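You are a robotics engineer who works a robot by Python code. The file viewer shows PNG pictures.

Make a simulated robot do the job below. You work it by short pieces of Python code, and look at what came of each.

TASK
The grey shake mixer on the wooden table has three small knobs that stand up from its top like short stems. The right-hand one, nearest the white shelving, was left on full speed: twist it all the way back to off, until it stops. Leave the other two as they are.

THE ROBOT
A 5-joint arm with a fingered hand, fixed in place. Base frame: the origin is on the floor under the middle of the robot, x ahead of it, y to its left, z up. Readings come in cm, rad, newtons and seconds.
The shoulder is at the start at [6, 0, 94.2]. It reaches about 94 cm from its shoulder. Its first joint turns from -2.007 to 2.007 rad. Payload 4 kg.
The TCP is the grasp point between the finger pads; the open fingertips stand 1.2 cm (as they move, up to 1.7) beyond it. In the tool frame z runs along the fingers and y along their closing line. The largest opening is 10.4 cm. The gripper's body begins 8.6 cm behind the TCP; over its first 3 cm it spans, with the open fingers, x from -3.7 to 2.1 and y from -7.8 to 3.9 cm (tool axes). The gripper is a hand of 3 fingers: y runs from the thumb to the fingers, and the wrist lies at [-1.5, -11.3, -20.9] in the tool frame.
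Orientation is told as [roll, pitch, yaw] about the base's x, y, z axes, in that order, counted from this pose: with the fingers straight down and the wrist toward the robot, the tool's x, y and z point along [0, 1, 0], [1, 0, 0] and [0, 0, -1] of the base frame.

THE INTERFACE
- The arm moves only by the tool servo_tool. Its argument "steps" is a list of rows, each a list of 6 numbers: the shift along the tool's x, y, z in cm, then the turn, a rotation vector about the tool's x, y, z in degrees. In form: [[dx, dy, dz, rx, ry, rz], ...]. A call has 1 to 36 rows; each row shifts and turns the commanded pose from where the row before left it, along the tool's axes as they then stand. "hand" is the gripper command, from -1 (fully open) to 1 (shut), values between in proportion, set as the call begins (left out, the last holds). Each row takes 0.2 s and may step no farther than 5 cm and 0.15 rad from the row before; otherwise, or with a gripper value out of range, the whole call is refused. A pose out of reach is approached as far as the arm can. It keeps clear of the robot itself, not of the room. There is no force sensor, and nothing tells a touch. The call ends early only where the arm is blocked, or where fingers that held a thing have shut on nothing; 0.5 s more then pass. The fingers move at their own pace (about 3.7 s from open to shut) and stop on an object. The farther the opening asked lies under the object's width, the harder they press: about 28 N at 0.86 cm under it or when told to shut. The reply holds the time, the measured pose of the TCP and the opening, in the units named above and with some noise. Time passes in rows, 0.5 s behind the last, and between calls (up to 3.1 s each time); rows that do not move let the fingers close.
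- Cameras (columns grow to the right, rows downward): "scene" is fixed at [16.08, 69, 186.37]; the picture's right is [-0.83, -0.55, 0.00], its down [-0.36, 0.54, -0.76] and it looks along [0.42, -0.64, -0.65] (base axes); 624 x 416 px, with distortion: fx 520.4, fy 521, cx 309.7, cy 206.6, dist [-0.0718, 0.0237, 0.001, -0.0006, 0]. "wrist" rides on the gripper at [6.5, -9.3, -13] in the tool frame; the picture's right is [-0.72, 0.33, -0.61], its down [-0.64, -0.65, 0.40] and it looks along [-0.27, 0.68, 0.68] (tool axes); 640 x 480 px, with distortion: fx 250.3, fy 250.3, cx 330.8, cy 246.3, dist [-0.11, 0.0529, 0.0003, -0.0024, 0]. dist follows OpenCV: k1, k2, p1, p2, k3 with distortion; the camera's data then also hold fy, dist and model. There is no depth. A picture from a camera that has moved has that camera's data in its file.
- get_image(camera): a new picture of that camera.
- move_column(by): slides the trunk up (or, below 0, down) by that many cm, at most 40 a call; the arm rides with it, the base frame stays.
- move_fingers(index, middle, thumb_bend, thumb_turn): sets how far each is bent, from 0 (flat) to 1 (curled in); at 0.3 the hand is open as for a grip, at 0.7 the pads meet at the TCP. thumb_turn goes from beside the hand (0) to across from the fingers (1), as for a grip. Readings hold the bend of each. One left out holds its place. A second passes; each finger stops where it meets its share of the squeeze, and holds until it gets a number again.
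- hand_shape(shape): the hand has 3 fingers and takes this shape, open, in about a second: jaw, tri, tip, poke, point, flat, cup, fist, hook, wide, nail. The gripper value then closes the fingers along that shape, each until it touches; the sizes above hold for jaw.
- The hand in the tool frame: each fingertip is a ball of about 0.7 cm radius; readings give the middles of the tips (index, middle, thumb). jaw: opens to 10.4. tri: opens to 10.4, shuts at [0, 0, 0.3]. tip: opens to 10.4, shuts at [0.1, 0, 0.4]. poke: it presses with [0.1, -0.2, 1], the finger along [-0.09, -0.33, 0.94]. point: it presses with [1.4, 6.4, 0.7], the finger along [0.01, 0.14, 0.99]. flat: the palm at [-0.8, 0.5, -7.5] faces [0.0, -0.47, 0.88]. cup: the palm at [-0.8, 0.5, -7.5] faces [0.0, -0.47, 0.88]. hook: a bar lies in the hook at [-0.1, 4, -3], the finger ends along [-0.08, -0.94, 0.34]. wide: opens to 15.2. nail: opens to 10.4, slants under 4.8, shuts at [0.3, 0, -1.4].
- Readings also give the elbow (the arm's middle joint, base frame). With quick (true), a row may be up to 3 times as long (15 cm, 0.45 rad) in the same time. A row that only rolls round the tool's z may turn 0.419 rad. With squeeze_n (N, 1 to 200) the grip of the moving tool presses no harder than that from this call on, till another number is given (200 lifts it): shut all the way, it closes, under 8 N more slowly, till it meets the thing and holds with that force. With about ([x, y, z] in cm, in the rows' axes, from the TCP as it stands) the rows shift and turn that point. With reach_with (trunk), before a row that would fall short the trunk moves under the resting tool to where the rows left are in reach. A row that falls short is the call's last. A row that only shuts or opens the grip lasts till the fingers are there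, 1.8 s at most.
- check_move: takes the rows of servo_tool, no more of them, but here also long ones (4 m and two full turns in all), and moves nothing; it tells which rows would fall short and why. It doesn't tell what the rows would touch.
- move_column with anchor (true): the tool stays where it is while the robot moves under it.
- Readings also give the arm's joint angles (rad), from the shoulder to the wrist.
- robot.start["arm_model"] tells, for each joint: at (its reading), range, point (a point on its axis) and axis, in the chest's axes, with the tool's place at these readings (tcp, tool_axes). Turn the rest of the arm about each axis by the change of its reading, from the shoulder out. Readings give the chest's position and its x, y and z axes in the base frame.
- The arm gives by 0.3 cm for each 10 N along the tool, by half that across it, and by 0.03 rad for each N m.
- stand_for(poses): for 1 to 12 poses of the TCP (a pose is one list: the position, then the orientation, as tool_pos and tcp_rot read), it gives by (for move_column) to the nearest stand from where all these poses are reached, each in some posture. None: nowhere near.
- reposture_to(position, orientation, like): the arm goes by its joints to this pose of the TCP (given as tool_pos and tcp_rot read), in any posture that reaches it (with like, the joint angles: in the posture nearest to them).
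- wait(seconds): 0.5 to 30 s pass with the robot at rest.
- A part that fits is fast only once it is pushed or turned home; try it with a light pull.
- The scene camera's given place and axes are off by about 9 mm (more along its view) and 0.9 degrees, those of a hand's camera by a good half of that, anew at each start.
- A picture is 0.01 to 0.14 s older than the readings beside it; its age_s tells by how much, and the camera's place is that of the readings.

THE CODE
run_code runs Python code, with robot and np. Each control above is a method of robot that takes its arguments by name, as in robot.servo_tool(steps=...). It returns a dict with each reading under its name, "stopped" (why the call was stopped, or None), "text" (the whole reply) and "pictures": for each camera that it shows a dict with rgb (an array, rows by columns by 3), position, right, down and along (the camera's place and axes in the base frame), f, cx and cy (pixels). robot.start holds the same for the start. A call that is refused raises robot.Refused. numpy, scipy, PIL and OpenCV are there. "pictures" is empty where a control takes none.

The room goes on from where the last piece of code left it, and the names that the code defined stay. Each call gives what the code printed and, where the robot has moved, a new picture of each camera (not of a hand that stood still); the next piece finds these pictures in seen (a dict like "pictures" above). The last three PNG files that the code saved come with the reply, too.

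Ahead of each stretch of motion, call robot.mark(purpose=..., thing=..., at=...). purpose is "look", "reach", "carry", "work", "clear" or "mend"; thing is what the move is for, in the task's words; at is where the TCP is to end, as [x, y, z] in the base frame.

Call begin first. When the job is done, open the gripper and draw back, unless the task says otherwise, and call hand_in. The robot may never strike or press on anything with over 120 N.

Request:
begin()

```text
The code runs in /workdir/runs/start0.
clock: 0.0
tool_pos: [33.31, 1.89, 134.04]
tcp_rot: [0.006, -0.001, 0.005]
finger_gap: 10.35
shape: jaw
bend: [0.3, 0.3, 0.3, 0.97]
fingertips: [[0.61, 5.8, 0.31], [-1.14, 5.89, 0.38], [-0.01, -5.9, 0.16]]
joint angles: [-0.012, -0.311, 0.0, 1.112, 0.0, 1.693, 0.01]
elbow: [-1.0, 0.05, 127.42]
trunk travel left (down, up): [-45.5, 53.5]
chest position: [0.08, -0.07, 94.11]
chest axes: [[1.0, 0.0, 0.0], [0.0, 1.0, -0.0001], [0.0, 0.0001, 1.0]]
at 0 s; pictures: scene, wrist
```

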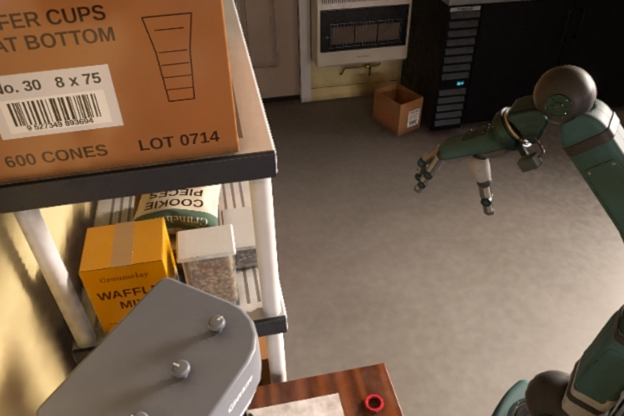

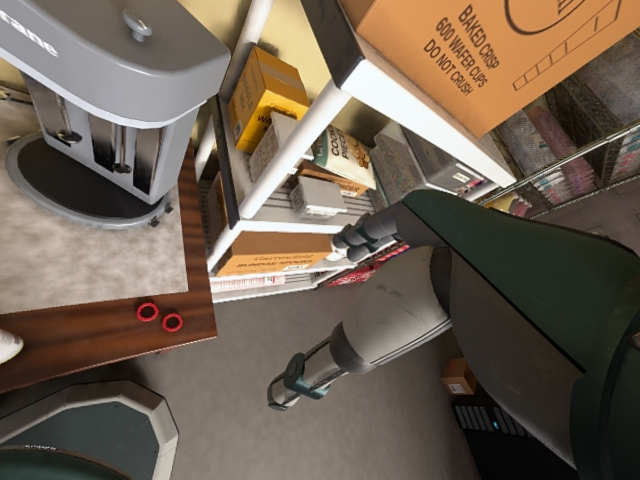

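```python
import numpy as np, cv2, json
from PIL import Image
s=robot.start
print(s.keys())
for k,v in s.items():
    if k not in('pictures',): print(k,v)
for c,p in s['pictures'].items():
    print(c,{k:v for k,v in p.items() if k!='rgb'})
def crop(p,x0,y0,x1,y1,sc,name):
    im=Image.fromarray(p['rgb'][y0:y1,x0:x1]).resize(((x1-x0)*sc,(y1-y0)*sc),Image.BICUBIC); im.save(name)
crop(s['pictures']['scene'],110,270,290,416,6,'a.png')
crop(s['pictures']['wrist'],0,0,240,180,5,'b.png')
```

```text
dict_keys(['stopped', 'text', 'clock', 'tool_pos', 'tcp_rot', 'finger_gap', 'shape', 'bend', 'fingertips', 'joint angles', 'elbow', 'trunk travel left (down, up)', 'chest position', 'chest axes', 'pictures', 'arm_model'])
stopped None
text clock: 0.0
tool_pos: [33.31, 1.89, 134.04]
tcp_rot: [0.006, -0.001, 0.005]
finger_gap: 10.35
shape: jaw
bend: [0.3, 0.3, 0.3, 0.97]
fingertips: [[0.61, 5.8, 0.31], [-1.14, 5.89, 0.38], [-0.01, -5.9, 0.16]]
joint angles: [-0.012, -0.311, 0.0, 1.112, 0.0, 1.693, 0.01]
elbow: [-1.0, 0.05, 127.42]
trunk travel left (down, up): [-45.5, 53.5]
chest position: [0.08, -0.07, 94.11]
chest axes: [[1.0, 0.0, 0.0], [0.0, 1.0, -0.0001], [0.0, 0.0001, 1.0]]
clock 0.0
tool_pos [33.31, 1.89, 134.04]
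tcp_rot [0.006, -0.001, 0.005]
finger_gap 10.35
shape jaw
bend [0.3, 0.3, 0.3, 0.97]
fingertips [[0.61, 5.8, 0.31], [-1.14, 5.89, 0.38], [-0.01, -5.9, 0.16]]
joint angles [-0.012, -0.311, 0.0, 1.112, 0.0, 1.693, 0.01]
elbow [-1.0, 0.05, 127.42]
trunk travel left (down, up) [-45.5, 53.5]
chest position [0.08, -0.07, 94.11]
chest axes [[1.0, 0.0, 0.0], [0.0, 1.0, -0.0001], [0.0, 0.0001, 1.0]]
arm_model {'at': [-0.01187, -0.30997, 0.0, 1.11212, 0.0, 1.69367, 0.00977], 'range': [[-1.95477, 1.95477], [-0.31416, 2.70526], [0.0, 0.0], [0.03491, 2.56563], [0.0, 0.0], [-2.00713, 2.00713], [-3.00197, 3.00197]], 'point': [[6.0, -0.01, -9.99], [6.0, -0.01, 0.01], [2.9, -0.05, 9.7], [-0.79, -0.09, 33.47], [4.77, -0.03, 44.04], [22.1, 0.18, 60.8], [26.32, 0.23, 55.21]], 'axis': [[0.0, 0.0001, -1.0], [-0.0118, 0.9999, 0.0001], [0.0, 0.0, 0.0], [-0.0118, 0.9999, 0.0001], [0.0, 0.0, 0.0], [-0.0118, 0.9999, 0.0001], [0.6018, 0.0072, -0.7986]], 'slides': [False, False, False, False, False, False, False], 'tcp': [33.44, 1.86, 39.89], 'tool_axes': [[-0.004, 1.0, 0.006], [1.0, 0.004, 0.0], [0.0, 0.006, -1.0]]}
scene {'position': array([ 16.08,  69.  , 186.37]), 'right': array([-0.8325, -0.554 ,  0.    ]), 'down': array([-0.3579,  0.5379, -0.7632]), 'along': array([ 0.4228, -0.6354, -0.6461]), 'f': 520.4, 'cx': 309.7, 'cy': 206.6, 'fy': 521.0, 'dist': array([-0.0718,  0.0237,  0.001 , -0.0006,  0.    ]), 'model': 'radial', 'age_s': 0.101}
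wrist {'position': array([ 24.23,   8.19, 146.97]), 'right': array([ 0.3277, -0.7221,  0.6092]), 'down': array([-0.6512, -0.6399, -0.4082]), 'along': array([ 0.6845, -0.263 , -0.6799]), 'f': 250.3, 'cx': 330.8, 'cy': 246.3, 'fy': 250.3, 'dist': array([-0.11  ,  0.0529,  0.0003, -0.0024,  0.    ]), 'model': 'radial', 'age_s': 0.048}
at 0 s; pictures: a.png, b.png
```

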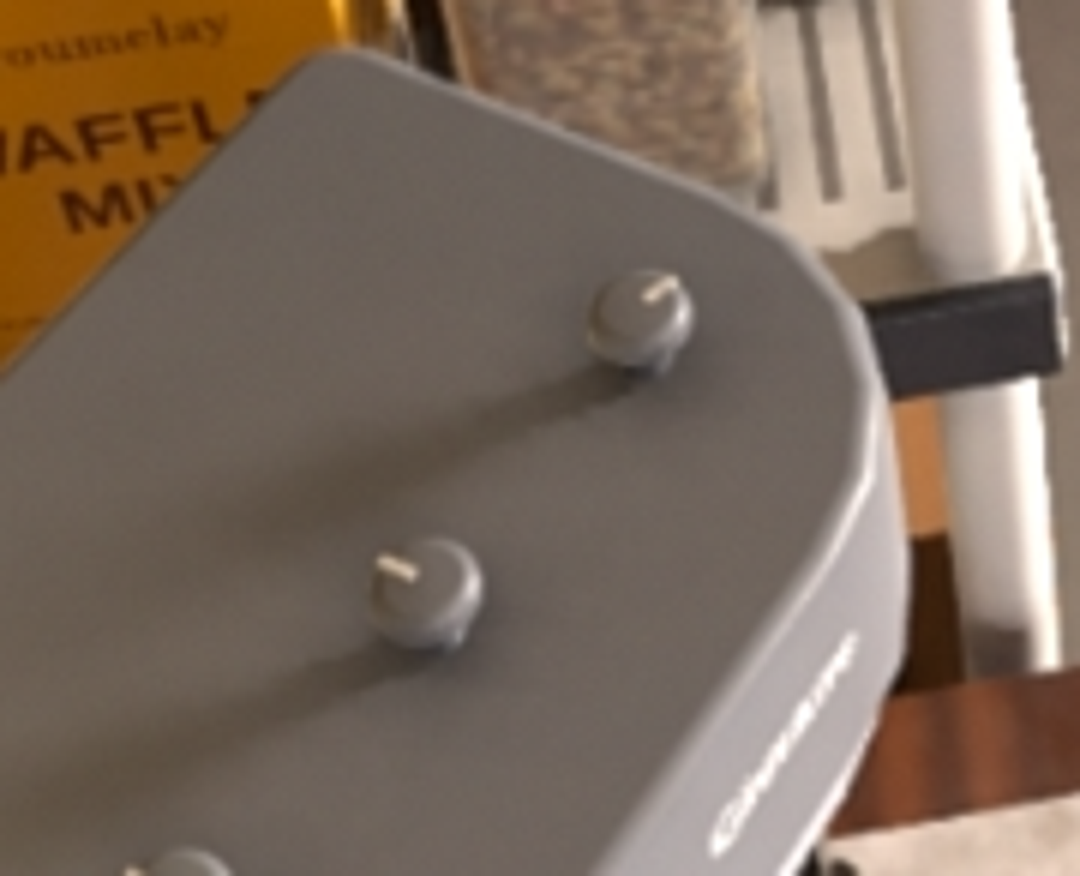

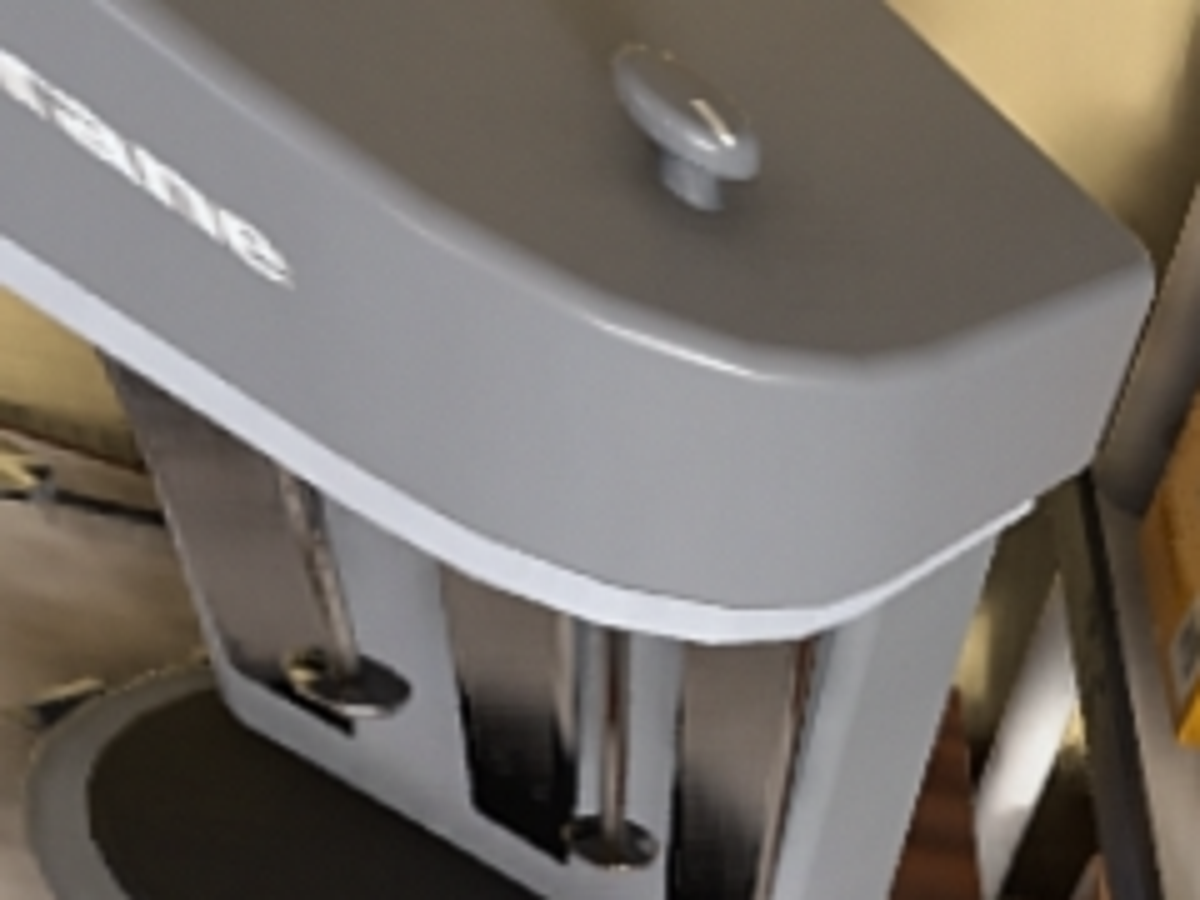

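```python
from scipy.spatial.transform import Rotation as Rot
def KD(p): return np.array([[p['f'],0,p['cx']],[0,p['fy'],p['cy']],[0,0,1.]]),np.array(p['dist'],float)
def RM(p): return np.array([p['right'],p['down'],p['along']],float)
def ray(p,u,v):
    K,D=KD(p)
    q=cv2.undistortPointsIter(np.array([[[u,v]]],float),K,D,None,None,(3,100,1e-10))[0,0]
    d=RM(p).T@np.array([q[0],q[1],1]); return np.array(p['position'],float),d/np.linalg.norm(d)
def proj(p,X):
    K,D=KD(p); X=np.atleast_2d(X).astype(float)
    Xc=(X-p['position'])@RM(p).T
    return cv2.projectPoints(Xc,np.zeros(3),np.zeros(3),K,D)[0][:,0]
def tri(*rs):
    A=np.zeros((3,3));b=np.zeros(3)
    for o,d in rs:
        M=np.eye(3)-np.outer(d,d);A+=M;b+=M@o
    X=np.linalg.solve(A,b)
    return X,[round(float(np.linalg.norm(np.cross(X-o,d))),2) for o,d in rs]
def onz(r,z): o,d=r; return o+d*(z-o[2])/d[2]
S0=s['pictures']['scene'];W0=s['pictures']['wrist']
np.set_printoptions(precision=3,suppress=True)
sc=lambda x,y:ray(S0,110+x/6-.5,270+y/6-.5)
wr=lambda x,y:ray(W0,x/5-.5,y/5-.5)
K1,e=tri(sc(640,314),wr(686,108));print('knob',K1,e)
print('ptr in',tri(sc(645,298),wr(697,100)),'out',tri(sc(676,279),wr(733,145)))
print('corner',tri(sc(335,50),wr(1148,255)))
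print('e',tri(sc(850,645),wr(275,265)))
z=K1[2]
for n,a in dict(k1=(640,314),p1i=(645,298),p1o=(676,279),k2=(427,590),p2i=(415,575),p2o=(380,562),k3=(178,895),l=(587,318),r=(693,318)).items(): print(n,onz(sc(*a),z))
for a in [(335,50),(0,378),(770,225),(860,480),(610,860)]: print(a,onz(sc(*a),z-2))
print('red ring',tri(ray(S0,374,403),ray(W0,172,322)))
print('table corner',tri(ray(S0,385,363),ray(W0,217,336)))
print('shelf corner top',tri(ray(S0,275,151),ray(W0,363,57)))
print('shelf corner bot',tri(ray(S0,277,175),ray(W0,339,88)))
R0=np.array([[0,1,0],[1,0,0],[0,0,-1.]]).T
def Rt(rpy): return Rot.from_euler('xyz',rpy).as_matrix()@R0
T=np.array(s['tool_pos']);R=Rt(s['tcp_rot'])
tips=T+np.array(s['fingertips'])@R.T
print(proj(S0,tips),proj(W0,tips))
im=cv2.resize(S0['rgb'][50:250,390:624],None,fx=5,fy=5,interpolation=cv2.INTER_CUBIC)
for u,v in proj(S0,tips): cv2.circle(im,(int((u-390+.5)*5),int((v-50+.5)*5)),4,(255,0,0),-1)
Image.fromarray(im).save('a.png')
im=cv2.resize(W0['rgb'][180:440,230:490],None,fx=4,fy=4,interpolation=cv2.INTER_CUBIC)
for u,v in proj(W0,tips): cv2.circle(im,(int((u-230+.5)*4),int((v-180+.5)*4)),4,(255,0,0),-1)
Image.fromarray(im).save('b.png')
```

```text
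knob [ 55.159  36.246 122.763] [0.53, 0.53]
ptr in (array([ 55.155,  35.993, 123.168]), [0.55, 0.55]) out (array([ 55.   ,  35.016, 123.035]), [0.57, 0.57])
corner (array([ 69.818,  32.921, 120.84 ]), [0.75, 0.75])
e (array([ 47.499,  38.223, 117.036]), [0.55, 0.55])
k1 [ 54.571  36.575 122.763]
p1i [ 54.797  36.128 122.763]
p1o [ 54.539  35.235 122.763]
k2 [ 53.43   45.367 122.763]
p2i [ 53.945  45.233 122.763]
p2o [ 54.875  45.443 122.763]
k3 [ 52.587  53.913 122.763]
l [ 55.595  37.415 122.763]
r [ 53.384  35.925 122.763]
(335, 50) [ 69.012  33.458 120.763]
(0, 378) [ 68.046  46.321 120.763]
(770, 225) [ 54.846  31.415 120.763]
(860, 480) [ 47.911  36.349 120.763]
(610, 860) [ 46.335  47.368 120.763]
red ring (array([39.009,  8.944, 74.123]), [1.04, 1.04])
table corner (array([42.037, -2.238, 73.992]), [1.17, 1.17])
shelf corner top (array([ 60.286,  12.758, 138.658]), [0.55, 0.55])
shelf corner bot (array([ 60.17 ,  12.768, 133.919]), [0.64, 0.64])
[[416.174 183.509]
 [419.941 178.391]
 [485.742 205.966]] [[341.712 238.239]
 [356.055 251.26 ]
 [285.742 385.679]]
at 0 s; pictures: a.png, b.png
```

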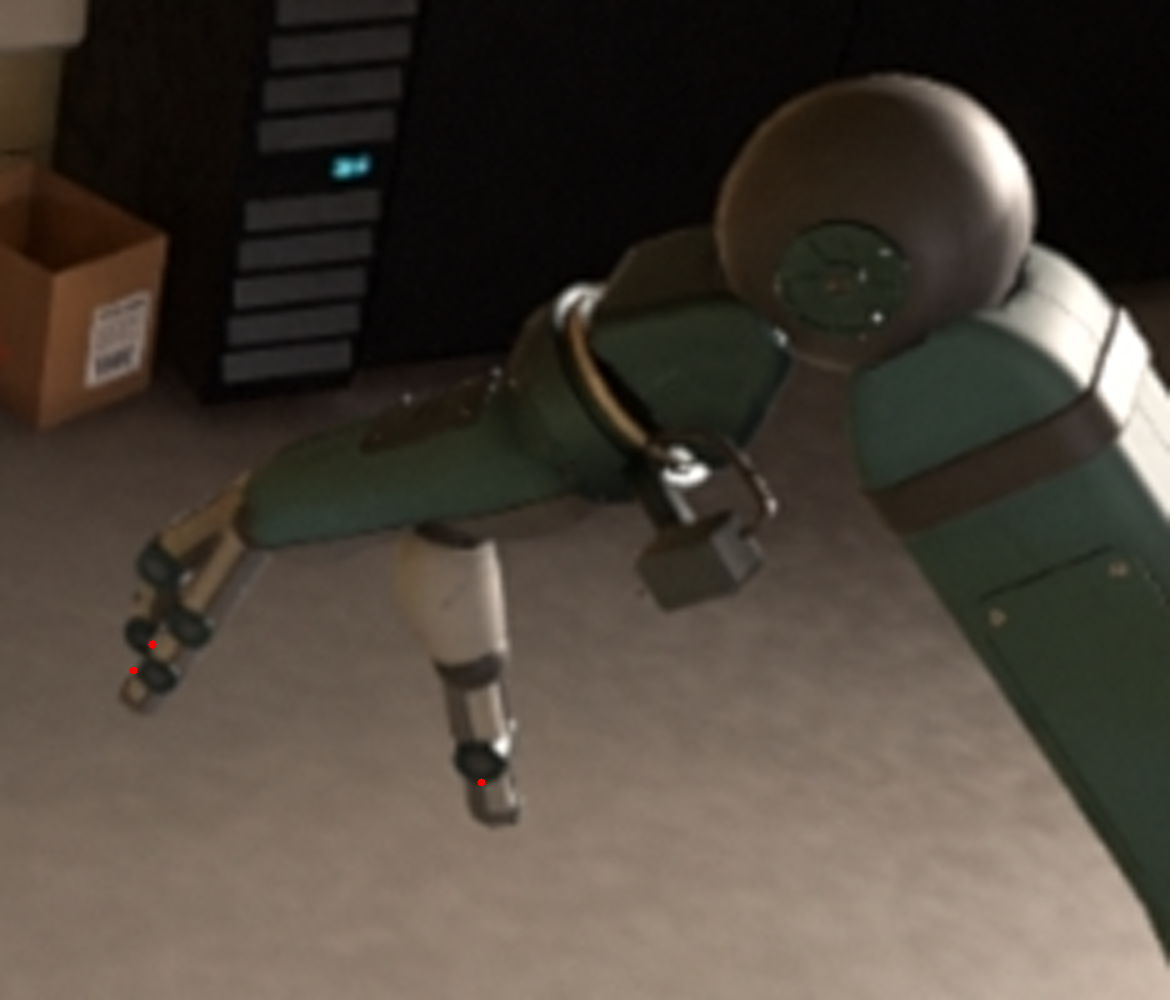

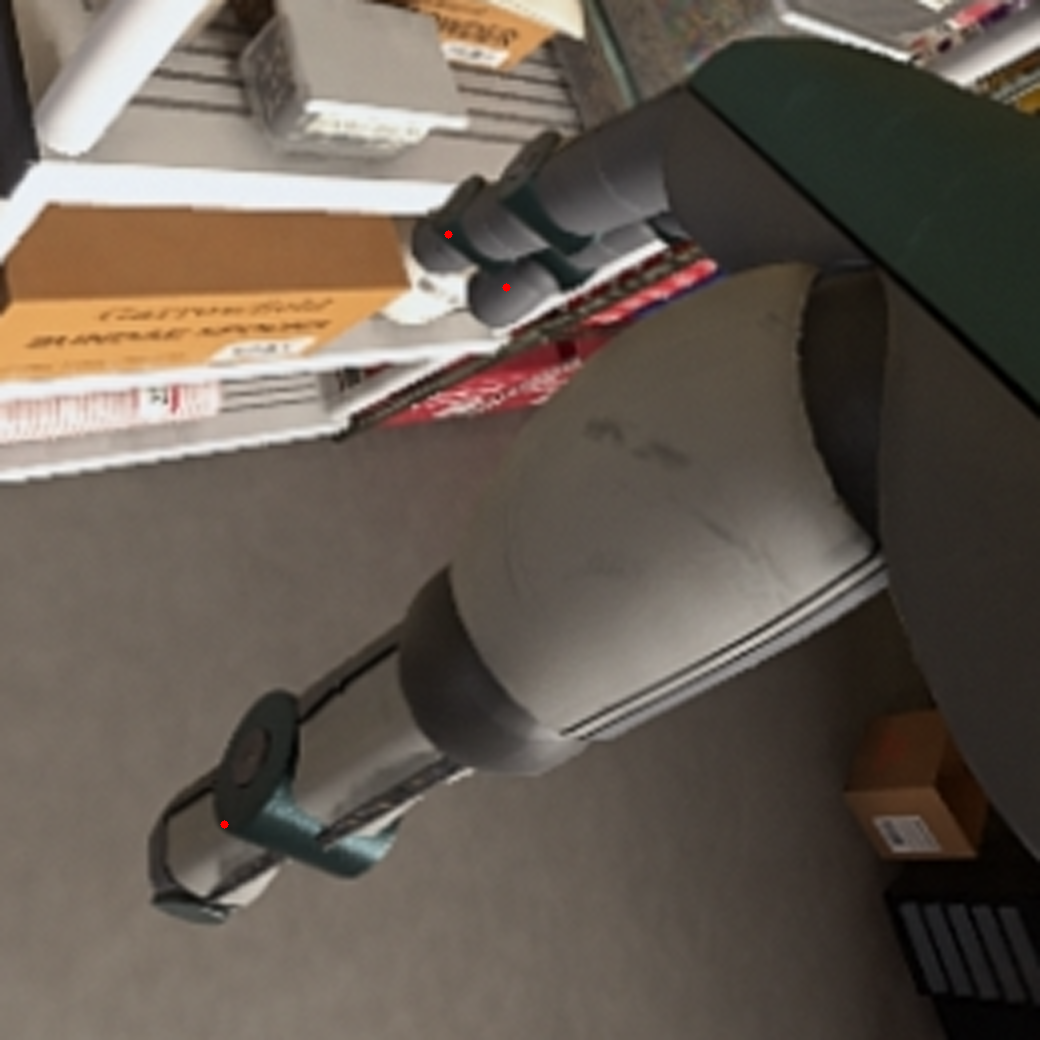

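```python
from scipy.optimize import least_squares
am=s['arm_model'];Q0=np.array(am['at']);PT=np.array(am['point']);AX=np.array(am['axis']);IDX=[0,1,3,5,6]
TA=np.array(am['tool_axes']).T; U,_,Vt=np.linalg.svd(TA);TA=U@Vt
def fk(q,chest):
    p=np.array(am['tcp'],float);R=TA.copy()
    for i in IDX[::-1]:
        M=Rot.from_rotvec(AX[i]/np.linalg.norm(AX[i])*(q[i]-Q0[i])).as_matrix()
        p=PT[i]+M@(p-PT[i]);R=M@R
    return p+np.array(chest),R
def full(x): q=np.zeros(7);q[IDX]=x;return q
def ik_y(P,ydir,chest,q0,off=np.zeros(3)):
    def f(x):
        p,R=fk(full(x),chest);return np.r_[p+R@off-P,30*(R[:,1]-ydir)]
    r=least_squares(f,np.array(q0)[IDX]);return full(r.x),np.linalg.norm(r.fun)
def yd(az,beta=0):
    a,b=np.radians([az,beta]);return np.array([np.cos(a)*np.cos(b),np.sin(a)*np.cos(b),-np.sin(b)])
def rows_from(p,R,poses):
    out=[]
    for p2,R2 in poses:
        out.append([float(v) for v in np.r_[R.T@(p2-p),np.degrees(Rot.from_matrix(R.T@R2).as_rotvec())]]);p,R=p2,R2
    return out
def rpy(R): return Rot.from_matrix(R@R0.T).as_euler('xyz')
print(fk(s['joint angles'],s['chest position']),R)
ch=np.array(s['chest position'])
for up in (12,20):
  for beta in (0,12):
    for az in (-5,2,20,35,50,68,75):
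        q,e=ik_y(np.array([55,36.3,122.4]),yd(az,beta),ch+[0,0,up],[-.6,.5,0,1,0,1,0])
        p,Rr=fk(q,ch+[0,0,up]);print(up,beta,az,q[IDX],round(e,2),np.degrees(rpy(Rr)))
print(robot.stand_for(poses=[[55,36.3,128,0,0,0.61]]))
def avg(cam,n=8):
    ps=[robot.get_image(camera=cam) for i in range(n)]
    P=[r['pictures'][cam] for r in ps]
    o=dict(P[0]);o['rgb']=np.mean([p['rgb'].astype(float) for p in P],0).round().astype(np.uint8)
    for k in('position','right','down','along'): o[k]=np.mean([p[k] for p in P],0)
    o['sd']=np.std([p['position'] for p in P],0)
    o['last']=ps[-1]
    return o
W0=avg('wrist',4);S0=avg('scene',4)
print(W0['sd'],W0['last']['text'])
crop(S0,195,305,240,345,20,'a.png');crop(W0,110,0,170,55,16,'b.png')
```

```text
(array([ 33.492,   1.794, 134.04 ]), array([[-0.004,  1.   ,  0.002],
       [ 1.   ,  0.004,  0.006],
       [ 0.006,  0.002, -1.   ]])) [[-0.005  1.     0.001]
 [ 1.     0.005  0.006]
 [ 0.006  0.001 -1.   ]]
12 0 -5 [-0.579  0.123  1.58   0.567  0.885] 0.0 [36.32  0.   -5.  ]
12 0 2 [-0.583  0.183  1.451  0.725  0.71 ] 0.0 [27.38  0.    2.  ]
12 0 20 [-0.598  0.29   1.243  0.939  0.313] 0.0 [11.046  0.    20.   ]
12 0 35 [-0.614  0.329  1.169  0.997  0.004] 0.0 [ 0.156  0.    35.   ]
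12 0 50 [-0.633  0.321  1.183  0.97  -0.302] 0.0 [-10.608   0.     50.   ]
12 0 68 [-0.657  0.241  1.333  0.797 -0.685] 0.0 [-26.191   0.     68.   ]
12 0 75 [-0.667  0.185  1.442  0.664 -0.849] 0.0 [-34.326   0.     75.   ]
12 12 -5 [-0.579  0.293  1.241  1.015  0.859] 0.0 [25.625 12.    -5.   ]
12 12 2 [-0.583  0.362  1.115  1.134  0.693] 0.0 [19.3 12.   2. ]
12 12 20 [-0.598  0.485  0.893  1.31   0.307] 0.0 [ 7.773 12.    20.   ]
12 12 35 [-0.614  0.537  0.8    1.368  0.004] 0.0 [ 0.112 12.    35.   ]
12 12 50 [-0.633  0.534  0.805  1.352 -0.296] 0.0 [-7.463 12.    50.   ]
12 12 68 [-0.656  0.447  0.958  1.213 -0.669] 0.0 [-18.476  12.     68.   ]
12 12 75 [-0.665  0.386  1.067  1.11  -0.826] 0.0 [-24.254  12.     75.   ]
20 0 -5 [-0.579  0.156  1.767  0.347  0.885] 0.0 [36.319  0.    -5.   ]
20 0 2 [-0.583  0.2    1.656  0.504  0.71 ] 0.0 [27.379  0.     2.   ]
20 0 20 [-0.598  0.282  1.479  0.711  0.313] 0.0 [11.045 -0.    20.   ]
20 0 35 [-0.614  0.313  1.418  0.766  0.004] 0.0 [ 0.155  0.    35.   ]
20 0 50 [-0.633  0.306  1.429  0.739 -0.302] 0.0 [-10.608  -0.     50.   ]
20 0 68 [-0.657  0.243  1.554  0.573 -0.685] 0.0 [-26.192   0.     68.   ]
20 0 75 [-0.667  0.2    1.648  0.443 -0.849] 0.0 [-34.327   0.     75.   ]
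20 12 -5 [-0.579  0.286  1.476  0.787  0.859] 0.0 [25.624 12.    -5.   ]
20 12 2 [-0.583  0.34   1.372  0.899  0.693] 0.0 [19.299 12.     2.   ]
20 12 20 [-0.598  0.432  1.203  1.054  0.307] 0.0 [ 7.773 12.    20.   ]
20 12 35 [-0.614  0.467  1.139  1.099  0.004] 0.0 [ 0.112 12.    35.   ]
20 12 50 [-0.633  0.465  1.142  1.083 -0.296] 0.0 [-7.463 12.    50.   ]
20 12 68 [-0.656  0.403  1.251  0.964 -0.669] 0.0 [-18.476  12.     68.   ]
20 12 75 [-0.665  0.357  1.335  0.871 -0.826] 0.0 [-24.255  12.     75.   ]
{'stopped': None, 'text': 'by: 30.0', 'by': 30.0, 'pictures': {}}
[0. 0. 0.] taken
at 0 s; pictures: scene, wrist, a.png, b.png
```

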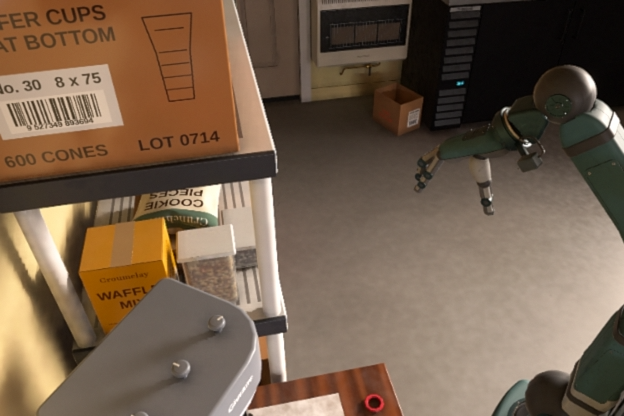

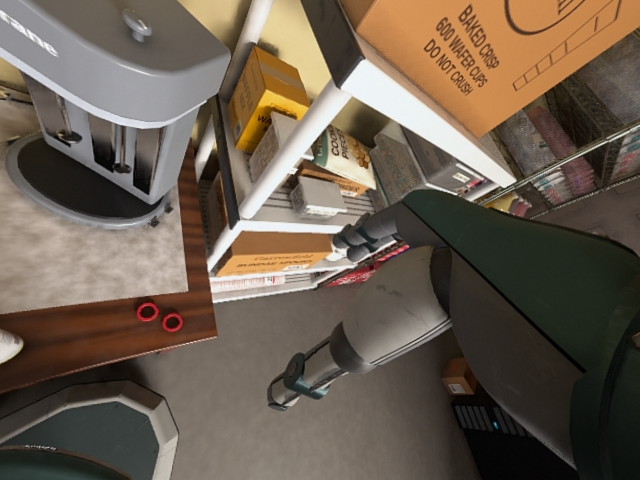

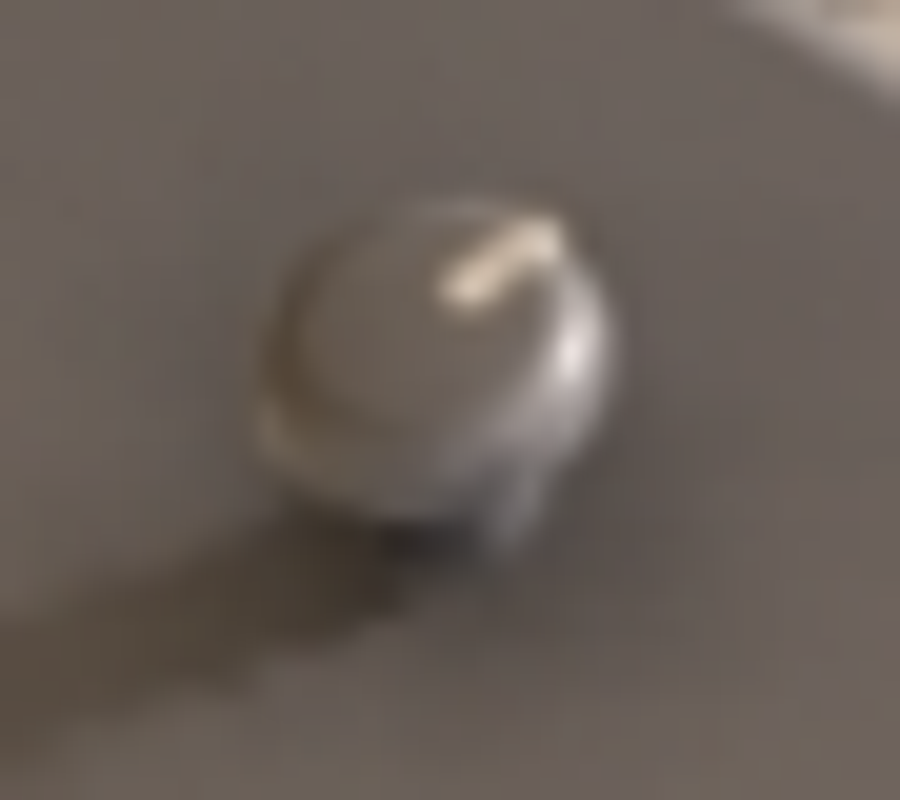

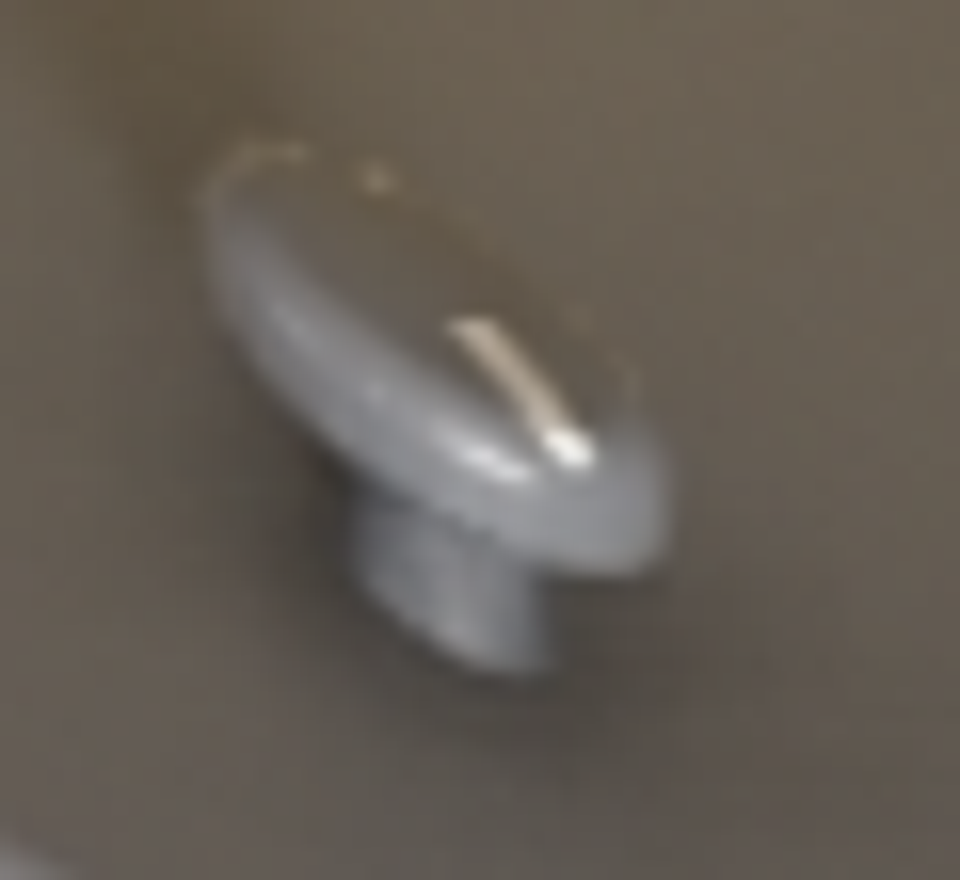

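```python
def smooth(n): t=np.arange(1,n+1)/n; return 0.35*t+0.65*t*t*(3-2*t)
def path(P0,az0,b0,P1,az1,b1,n,chest,q,off=np.zeros(3),ts=None):
    out=[]
    for t in (smooth(n) if ts is None else ts):
        q,e=ik_y(P0+(P1-P0)*t,yd(az0+(az1-az0)*t,b0+(b1-b0)*t),chest,q,off)
        assert e<0.02,(t,e)
        out.append(fk(q,chest))
    return out,q
M1=np.array([45.5,21.5,130.])
ps,q=path(T,0.3,0,M1,1,0,9,ch,s['joint angles'])
rows=rows_from(T,R,ps);print(q,np.array(rows))
c=robot.check_move(steps=rows);print(c['text'])
for up in (15,20): print(ik_y(M1,yd(1),ch+[0,0,up],q))
```

```text
[-0.432 -0.042  0.     1.086  0.     1.38   0.529] [[ 1.194  0.752  0.255  0.058  1.65  -0.055]
 [ 1.912  1.214  0.465  0.004  2.364 -0.069]
 [ 2.402  1.546  0.691  0.009  2.775 -0.087]
 [ 2.666  1.748  0.909  0.015  2.862 -0.098]
 [ 2.713  1.819  1.08   0.02   2.71  -0.101]
 [ 2.559  1.758  1.163  0.024  2.393 -0.096]
 [ 2.221  1.563  1.124  0.024  1.965 -0.084]
 [ 1.714  1.232  0.943  0.021  1.452 -0.066]
 [ 1.047  0.766  0.611  0.014  0.863 -0.041]]
every row is in reach
fingertips at the last pose, as now bent (base frame): [[51.4, 22.2, 129.9], [51.6, 20.6, 129.2], [39.7, 21.4, 129.8]]
(array([-0.432, -0.228,  0.   ,  1.729,  0.   ,  0.923,  0.529]), np.float64(1.3444260405372456e-14))
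(array([-0.432, -0.243,  0.   ,  1.883,  0.   ,  0.784,  0.529]), np.float64(2.1798699560287164e-13))
at 0 s; pictures: scene, wrist
```

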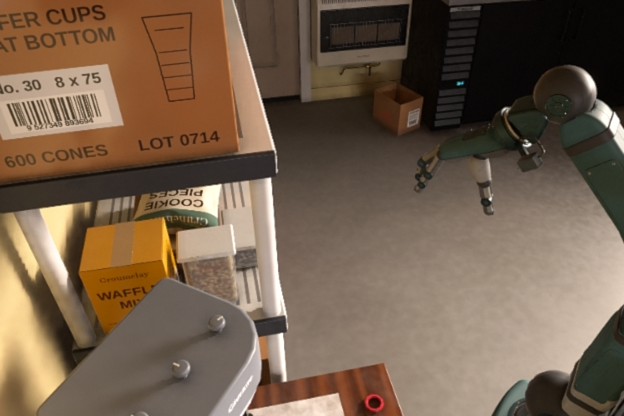

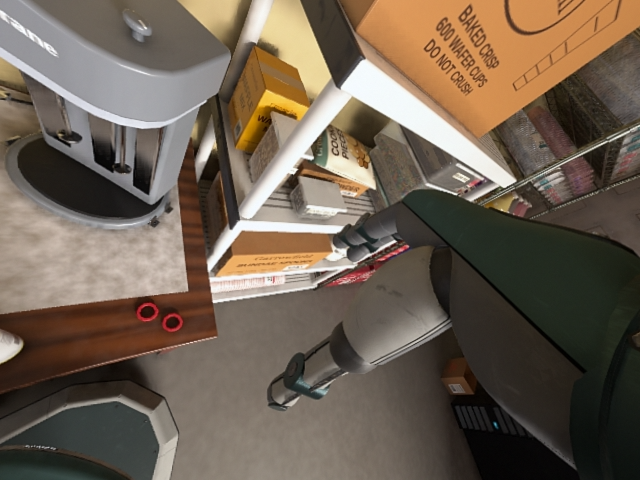

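```python
robot.mark(purpose="reach",thing="right-hand knob of the shake mixer",at=[55,36.3,122.4])
r0=robot.hand_shape(shape='tip');print(r0['text'])
r1=robot.servo_tool(steps=rows,hand=0.0);print(r1['text'])
r2=robot.move_column(by=17,anchor=True);print(r2['text'])
W1=avg('wrist',4);S1=avg('scene',4)
```

```text
clock: 0.9
tool_pos: [33.31, 1.89, 134.05]
tcp_rot: [0.006, -0.001, 0.005]
finger_gap: 10.29
shape: tip
bend: [0.31, 0.9, 0.3, 0.97]
fingertips: [[0.08, 5.67, 0.27], [-0.85, -0.43, -4.21], [-0.01, -5.9, 0.16]]
joint angles: [-0.012, -0.311, 0.0, 1.112, 0.0, 1.693, 0.01]
elbow: [-1.0, 0.05, 127.42]
trunk travel left (down, up): [-45.5, 53.5]
chest position: [0.08, -0.07, 94.11]
chest axes: [[1.0, 0.0, 0.0], [0.0, 1.0, -0.0001], [0.0, 0.0001, 1.0]]
clock: 3.2
tool_pos: [45.62, 21.59, 130.0]
tcp_rot: [0.339, 0.003, 0.013]
finger_gap: 5.05
shape: tip
bend: [0.5, 0.93, 0.53, 1.0]
fingertips: [[-0.09, 3.33, 0.44], [-0.92, -0.42, -4.78], [-0.04, -3.39, 0.29]]
joint angles: [-0.431, -0.038, 0.0, 1.086, 0.0, 1.377, 0.531]
elbow: [8.23, 1.05, 128.46]
joints allow a turn about the tool's z of: [0.0, 0.0]
trunk travel left (down, up): [-45.5, 53.5]
chest position: [0.09, -0.07, 94.11]
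chest axes: [[1.0, 0.0, -0.0001], [0.0, 1.0, -0.0001], [0.0001, 0.0001, 1.0]]
clock: 7.5
tool_pos: [45.6, 21.59, 130.01]
tcp_rot: [0.339, 0.001, 0.013]
finger_gap: 5.05
shape: tip
bend: [0.5, 0.93, 0.53, 1.0]
fingertips: [[-0.09, 3.33, 0.44], [-0.92, -0.42, -4.78], [-0.04, -3.39, 0.29]]
joint angles: [-0.431, -0.223, 0.0, 1.726, 0.0, 0.922, 0.531]
elbow: [2.16, -1.7, 143.34]
out of reach, approached as far as the arm can: row 1
trunk travel left (down, up): [-60.4, 38.6]
chest position: [-0.1, -0.08, 109.06]
chest axes: [[1.0, 0.0, 0.0], [0.0, 1.0, -0.0001], [0.0, 0.0001, 1.0]]
at 8 s; pictures: scene, wrist
```

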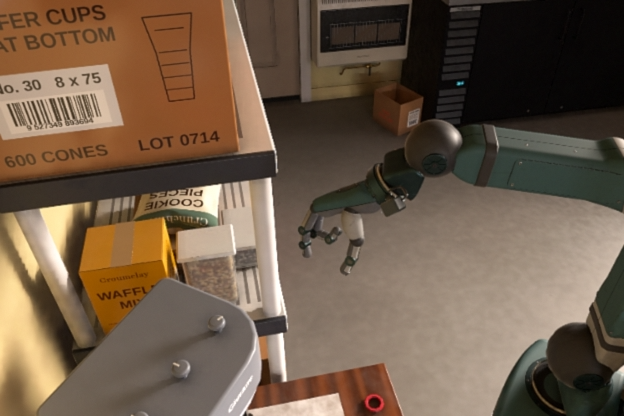

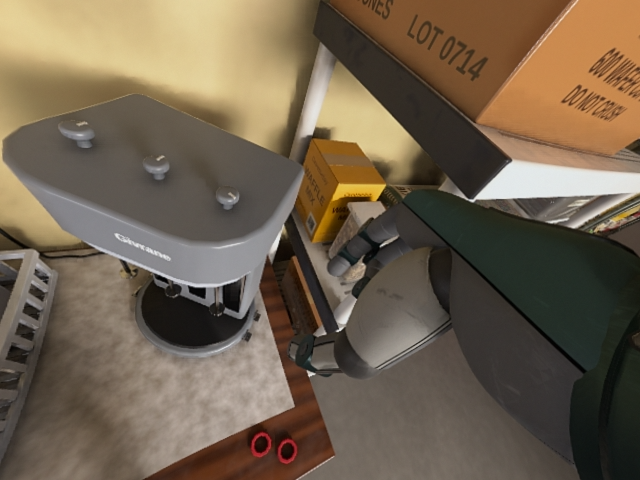

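```python
crop(W1,40,90,320,260,5,'a.png');crop(W1,205,175,255,220,20,'b.png');crop(S1,285,195,385,285,10,'c.png')
print({k:v for k,v in W1.items() if k not in('rgb','last')})
```

```text
{'position': array([ 36.33,  23.1 , 144.36]), 'right': array([ 0.338, -0.878,  0.34 ]), 'down': array([-0.646, -0.479, -0.595]), 'along': array([ 0.684, -0.018, -0.729]), 'f': 250.3, 'cx': 330.8, 'cy': 246.3, 'fy': 250.3, 'dist': array([-0.11 ,  0.053,  0.   , -0.002,  0.   ]), 'model': 'radial', 'age_s': 0.047, 'sd': array([0., 0., 0.])}
at 8 s; pictures: a.png, b.png, c.png
```

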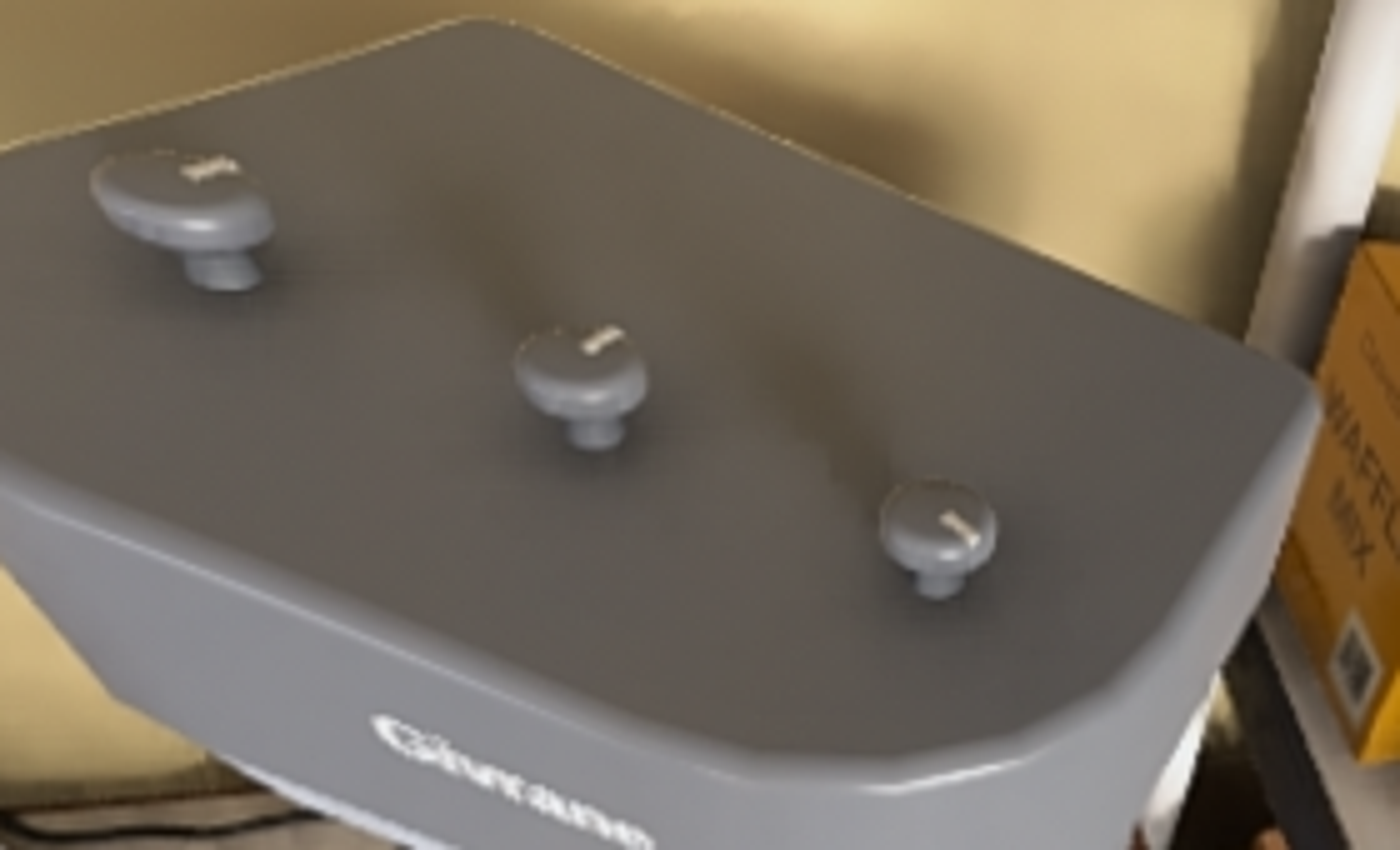

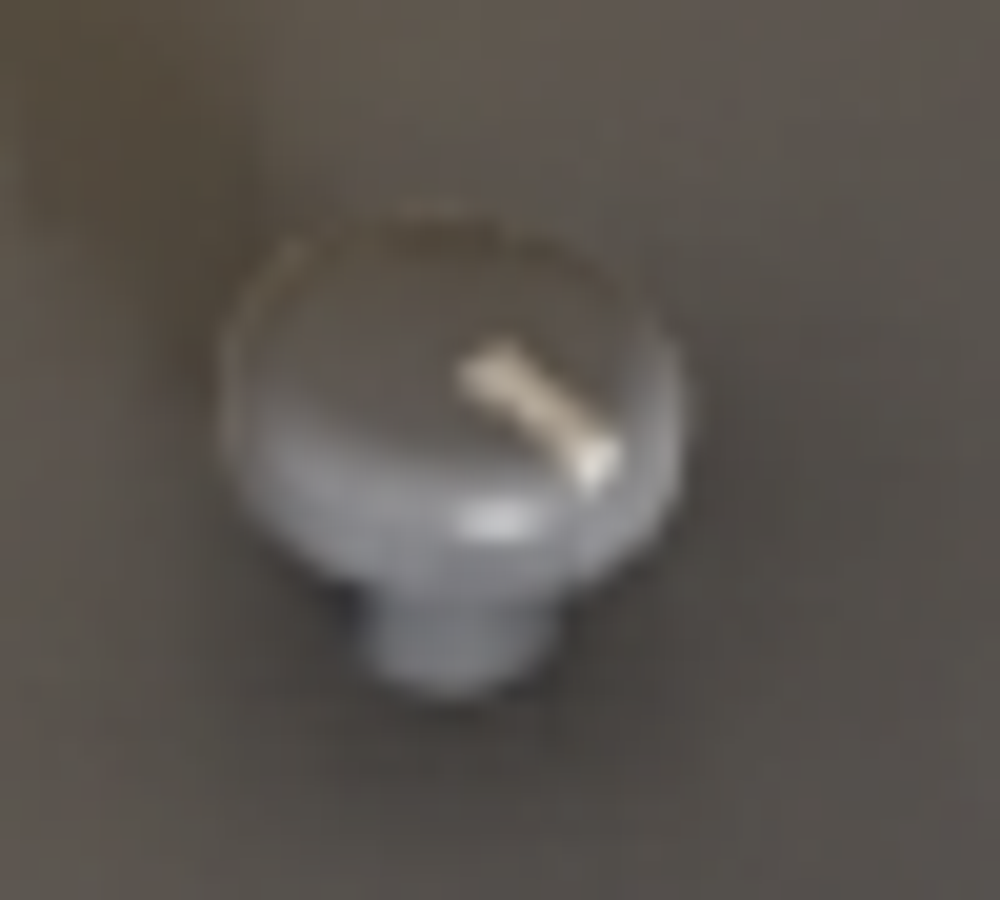

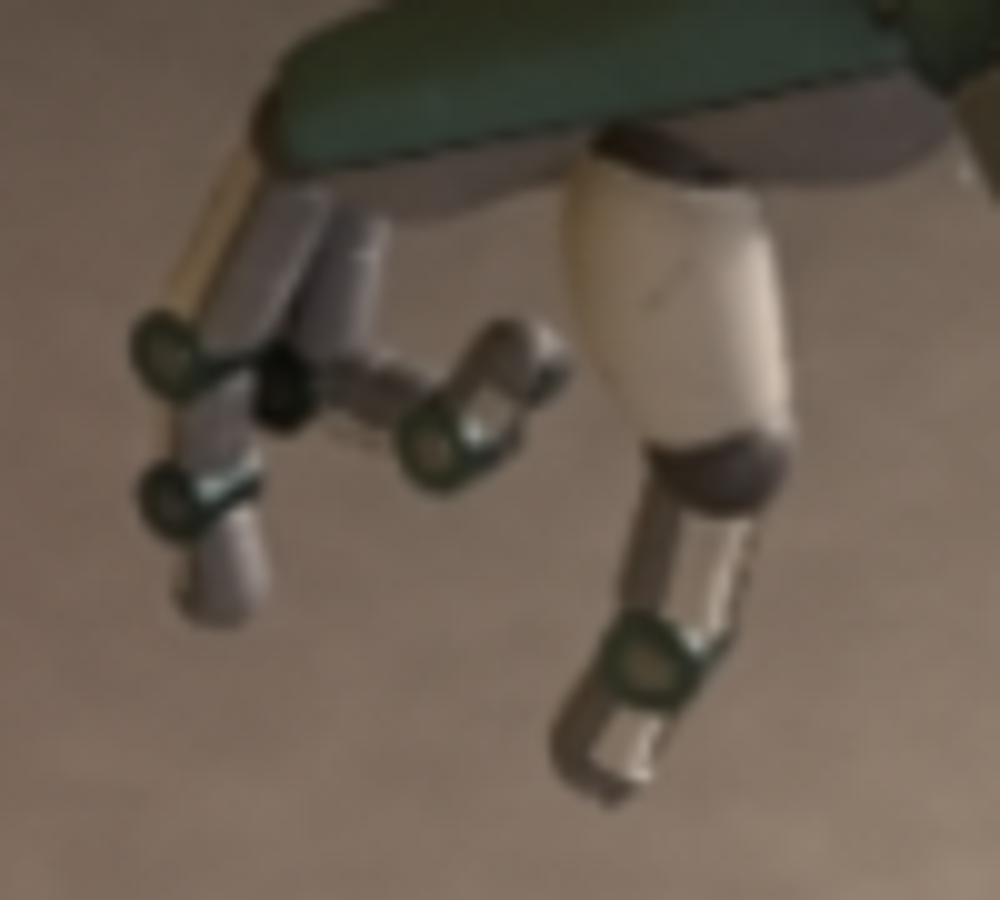

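```python
def red(p,x0,y0,x1,y1):
    a=p['rgb'][y0:y1,x0:x1].astype(float)
    a=cv2.resize(a,None,fx=8,fy=8,interpolation=cv2.INTER_CUBIC)
    m=((a[...,0]>2.3*a[...,1])&(a[...,2]>a[...,1]-2)&(a[...,0]>70)).astype(np.uint8)
    n,l,st,c=cv2.connectedComponentsWithStats(m);k=1+np.argmax(st[1:,4])
    h=cv2.convexHull(np.argwhere(l==k)[:,::-1].astype(np.int32));M=cv2.moments(h)
    return (x0+(M['m10']/M['m00']+.5)/8-.5,y0+(M['m01']/M['m00']+.5)/8-.5)
print(red(S0,360,390,388,416),red(W0,160,310,186,336),red(W0,134,300,160,325),red(W1,275,434,302,468),red(W1,247,428,274,462))
crop(W1,275,230,395,385,7,'a.png');crop(W1,230,390,350,480,8,'b.png');crop(S1,320,350,410,416,10,'c.png')
```

```text
(373.5938469603464, 402.8049193346744) (171.81255864890957, 321.89690029234225) (146.81741493652768, 311.2418479144811) (286.4566280191744, 450.4054891972447) (260.40132102055344, 443.6564518999807)
at 8 s; pictures: a.png, b.png, c.png
```

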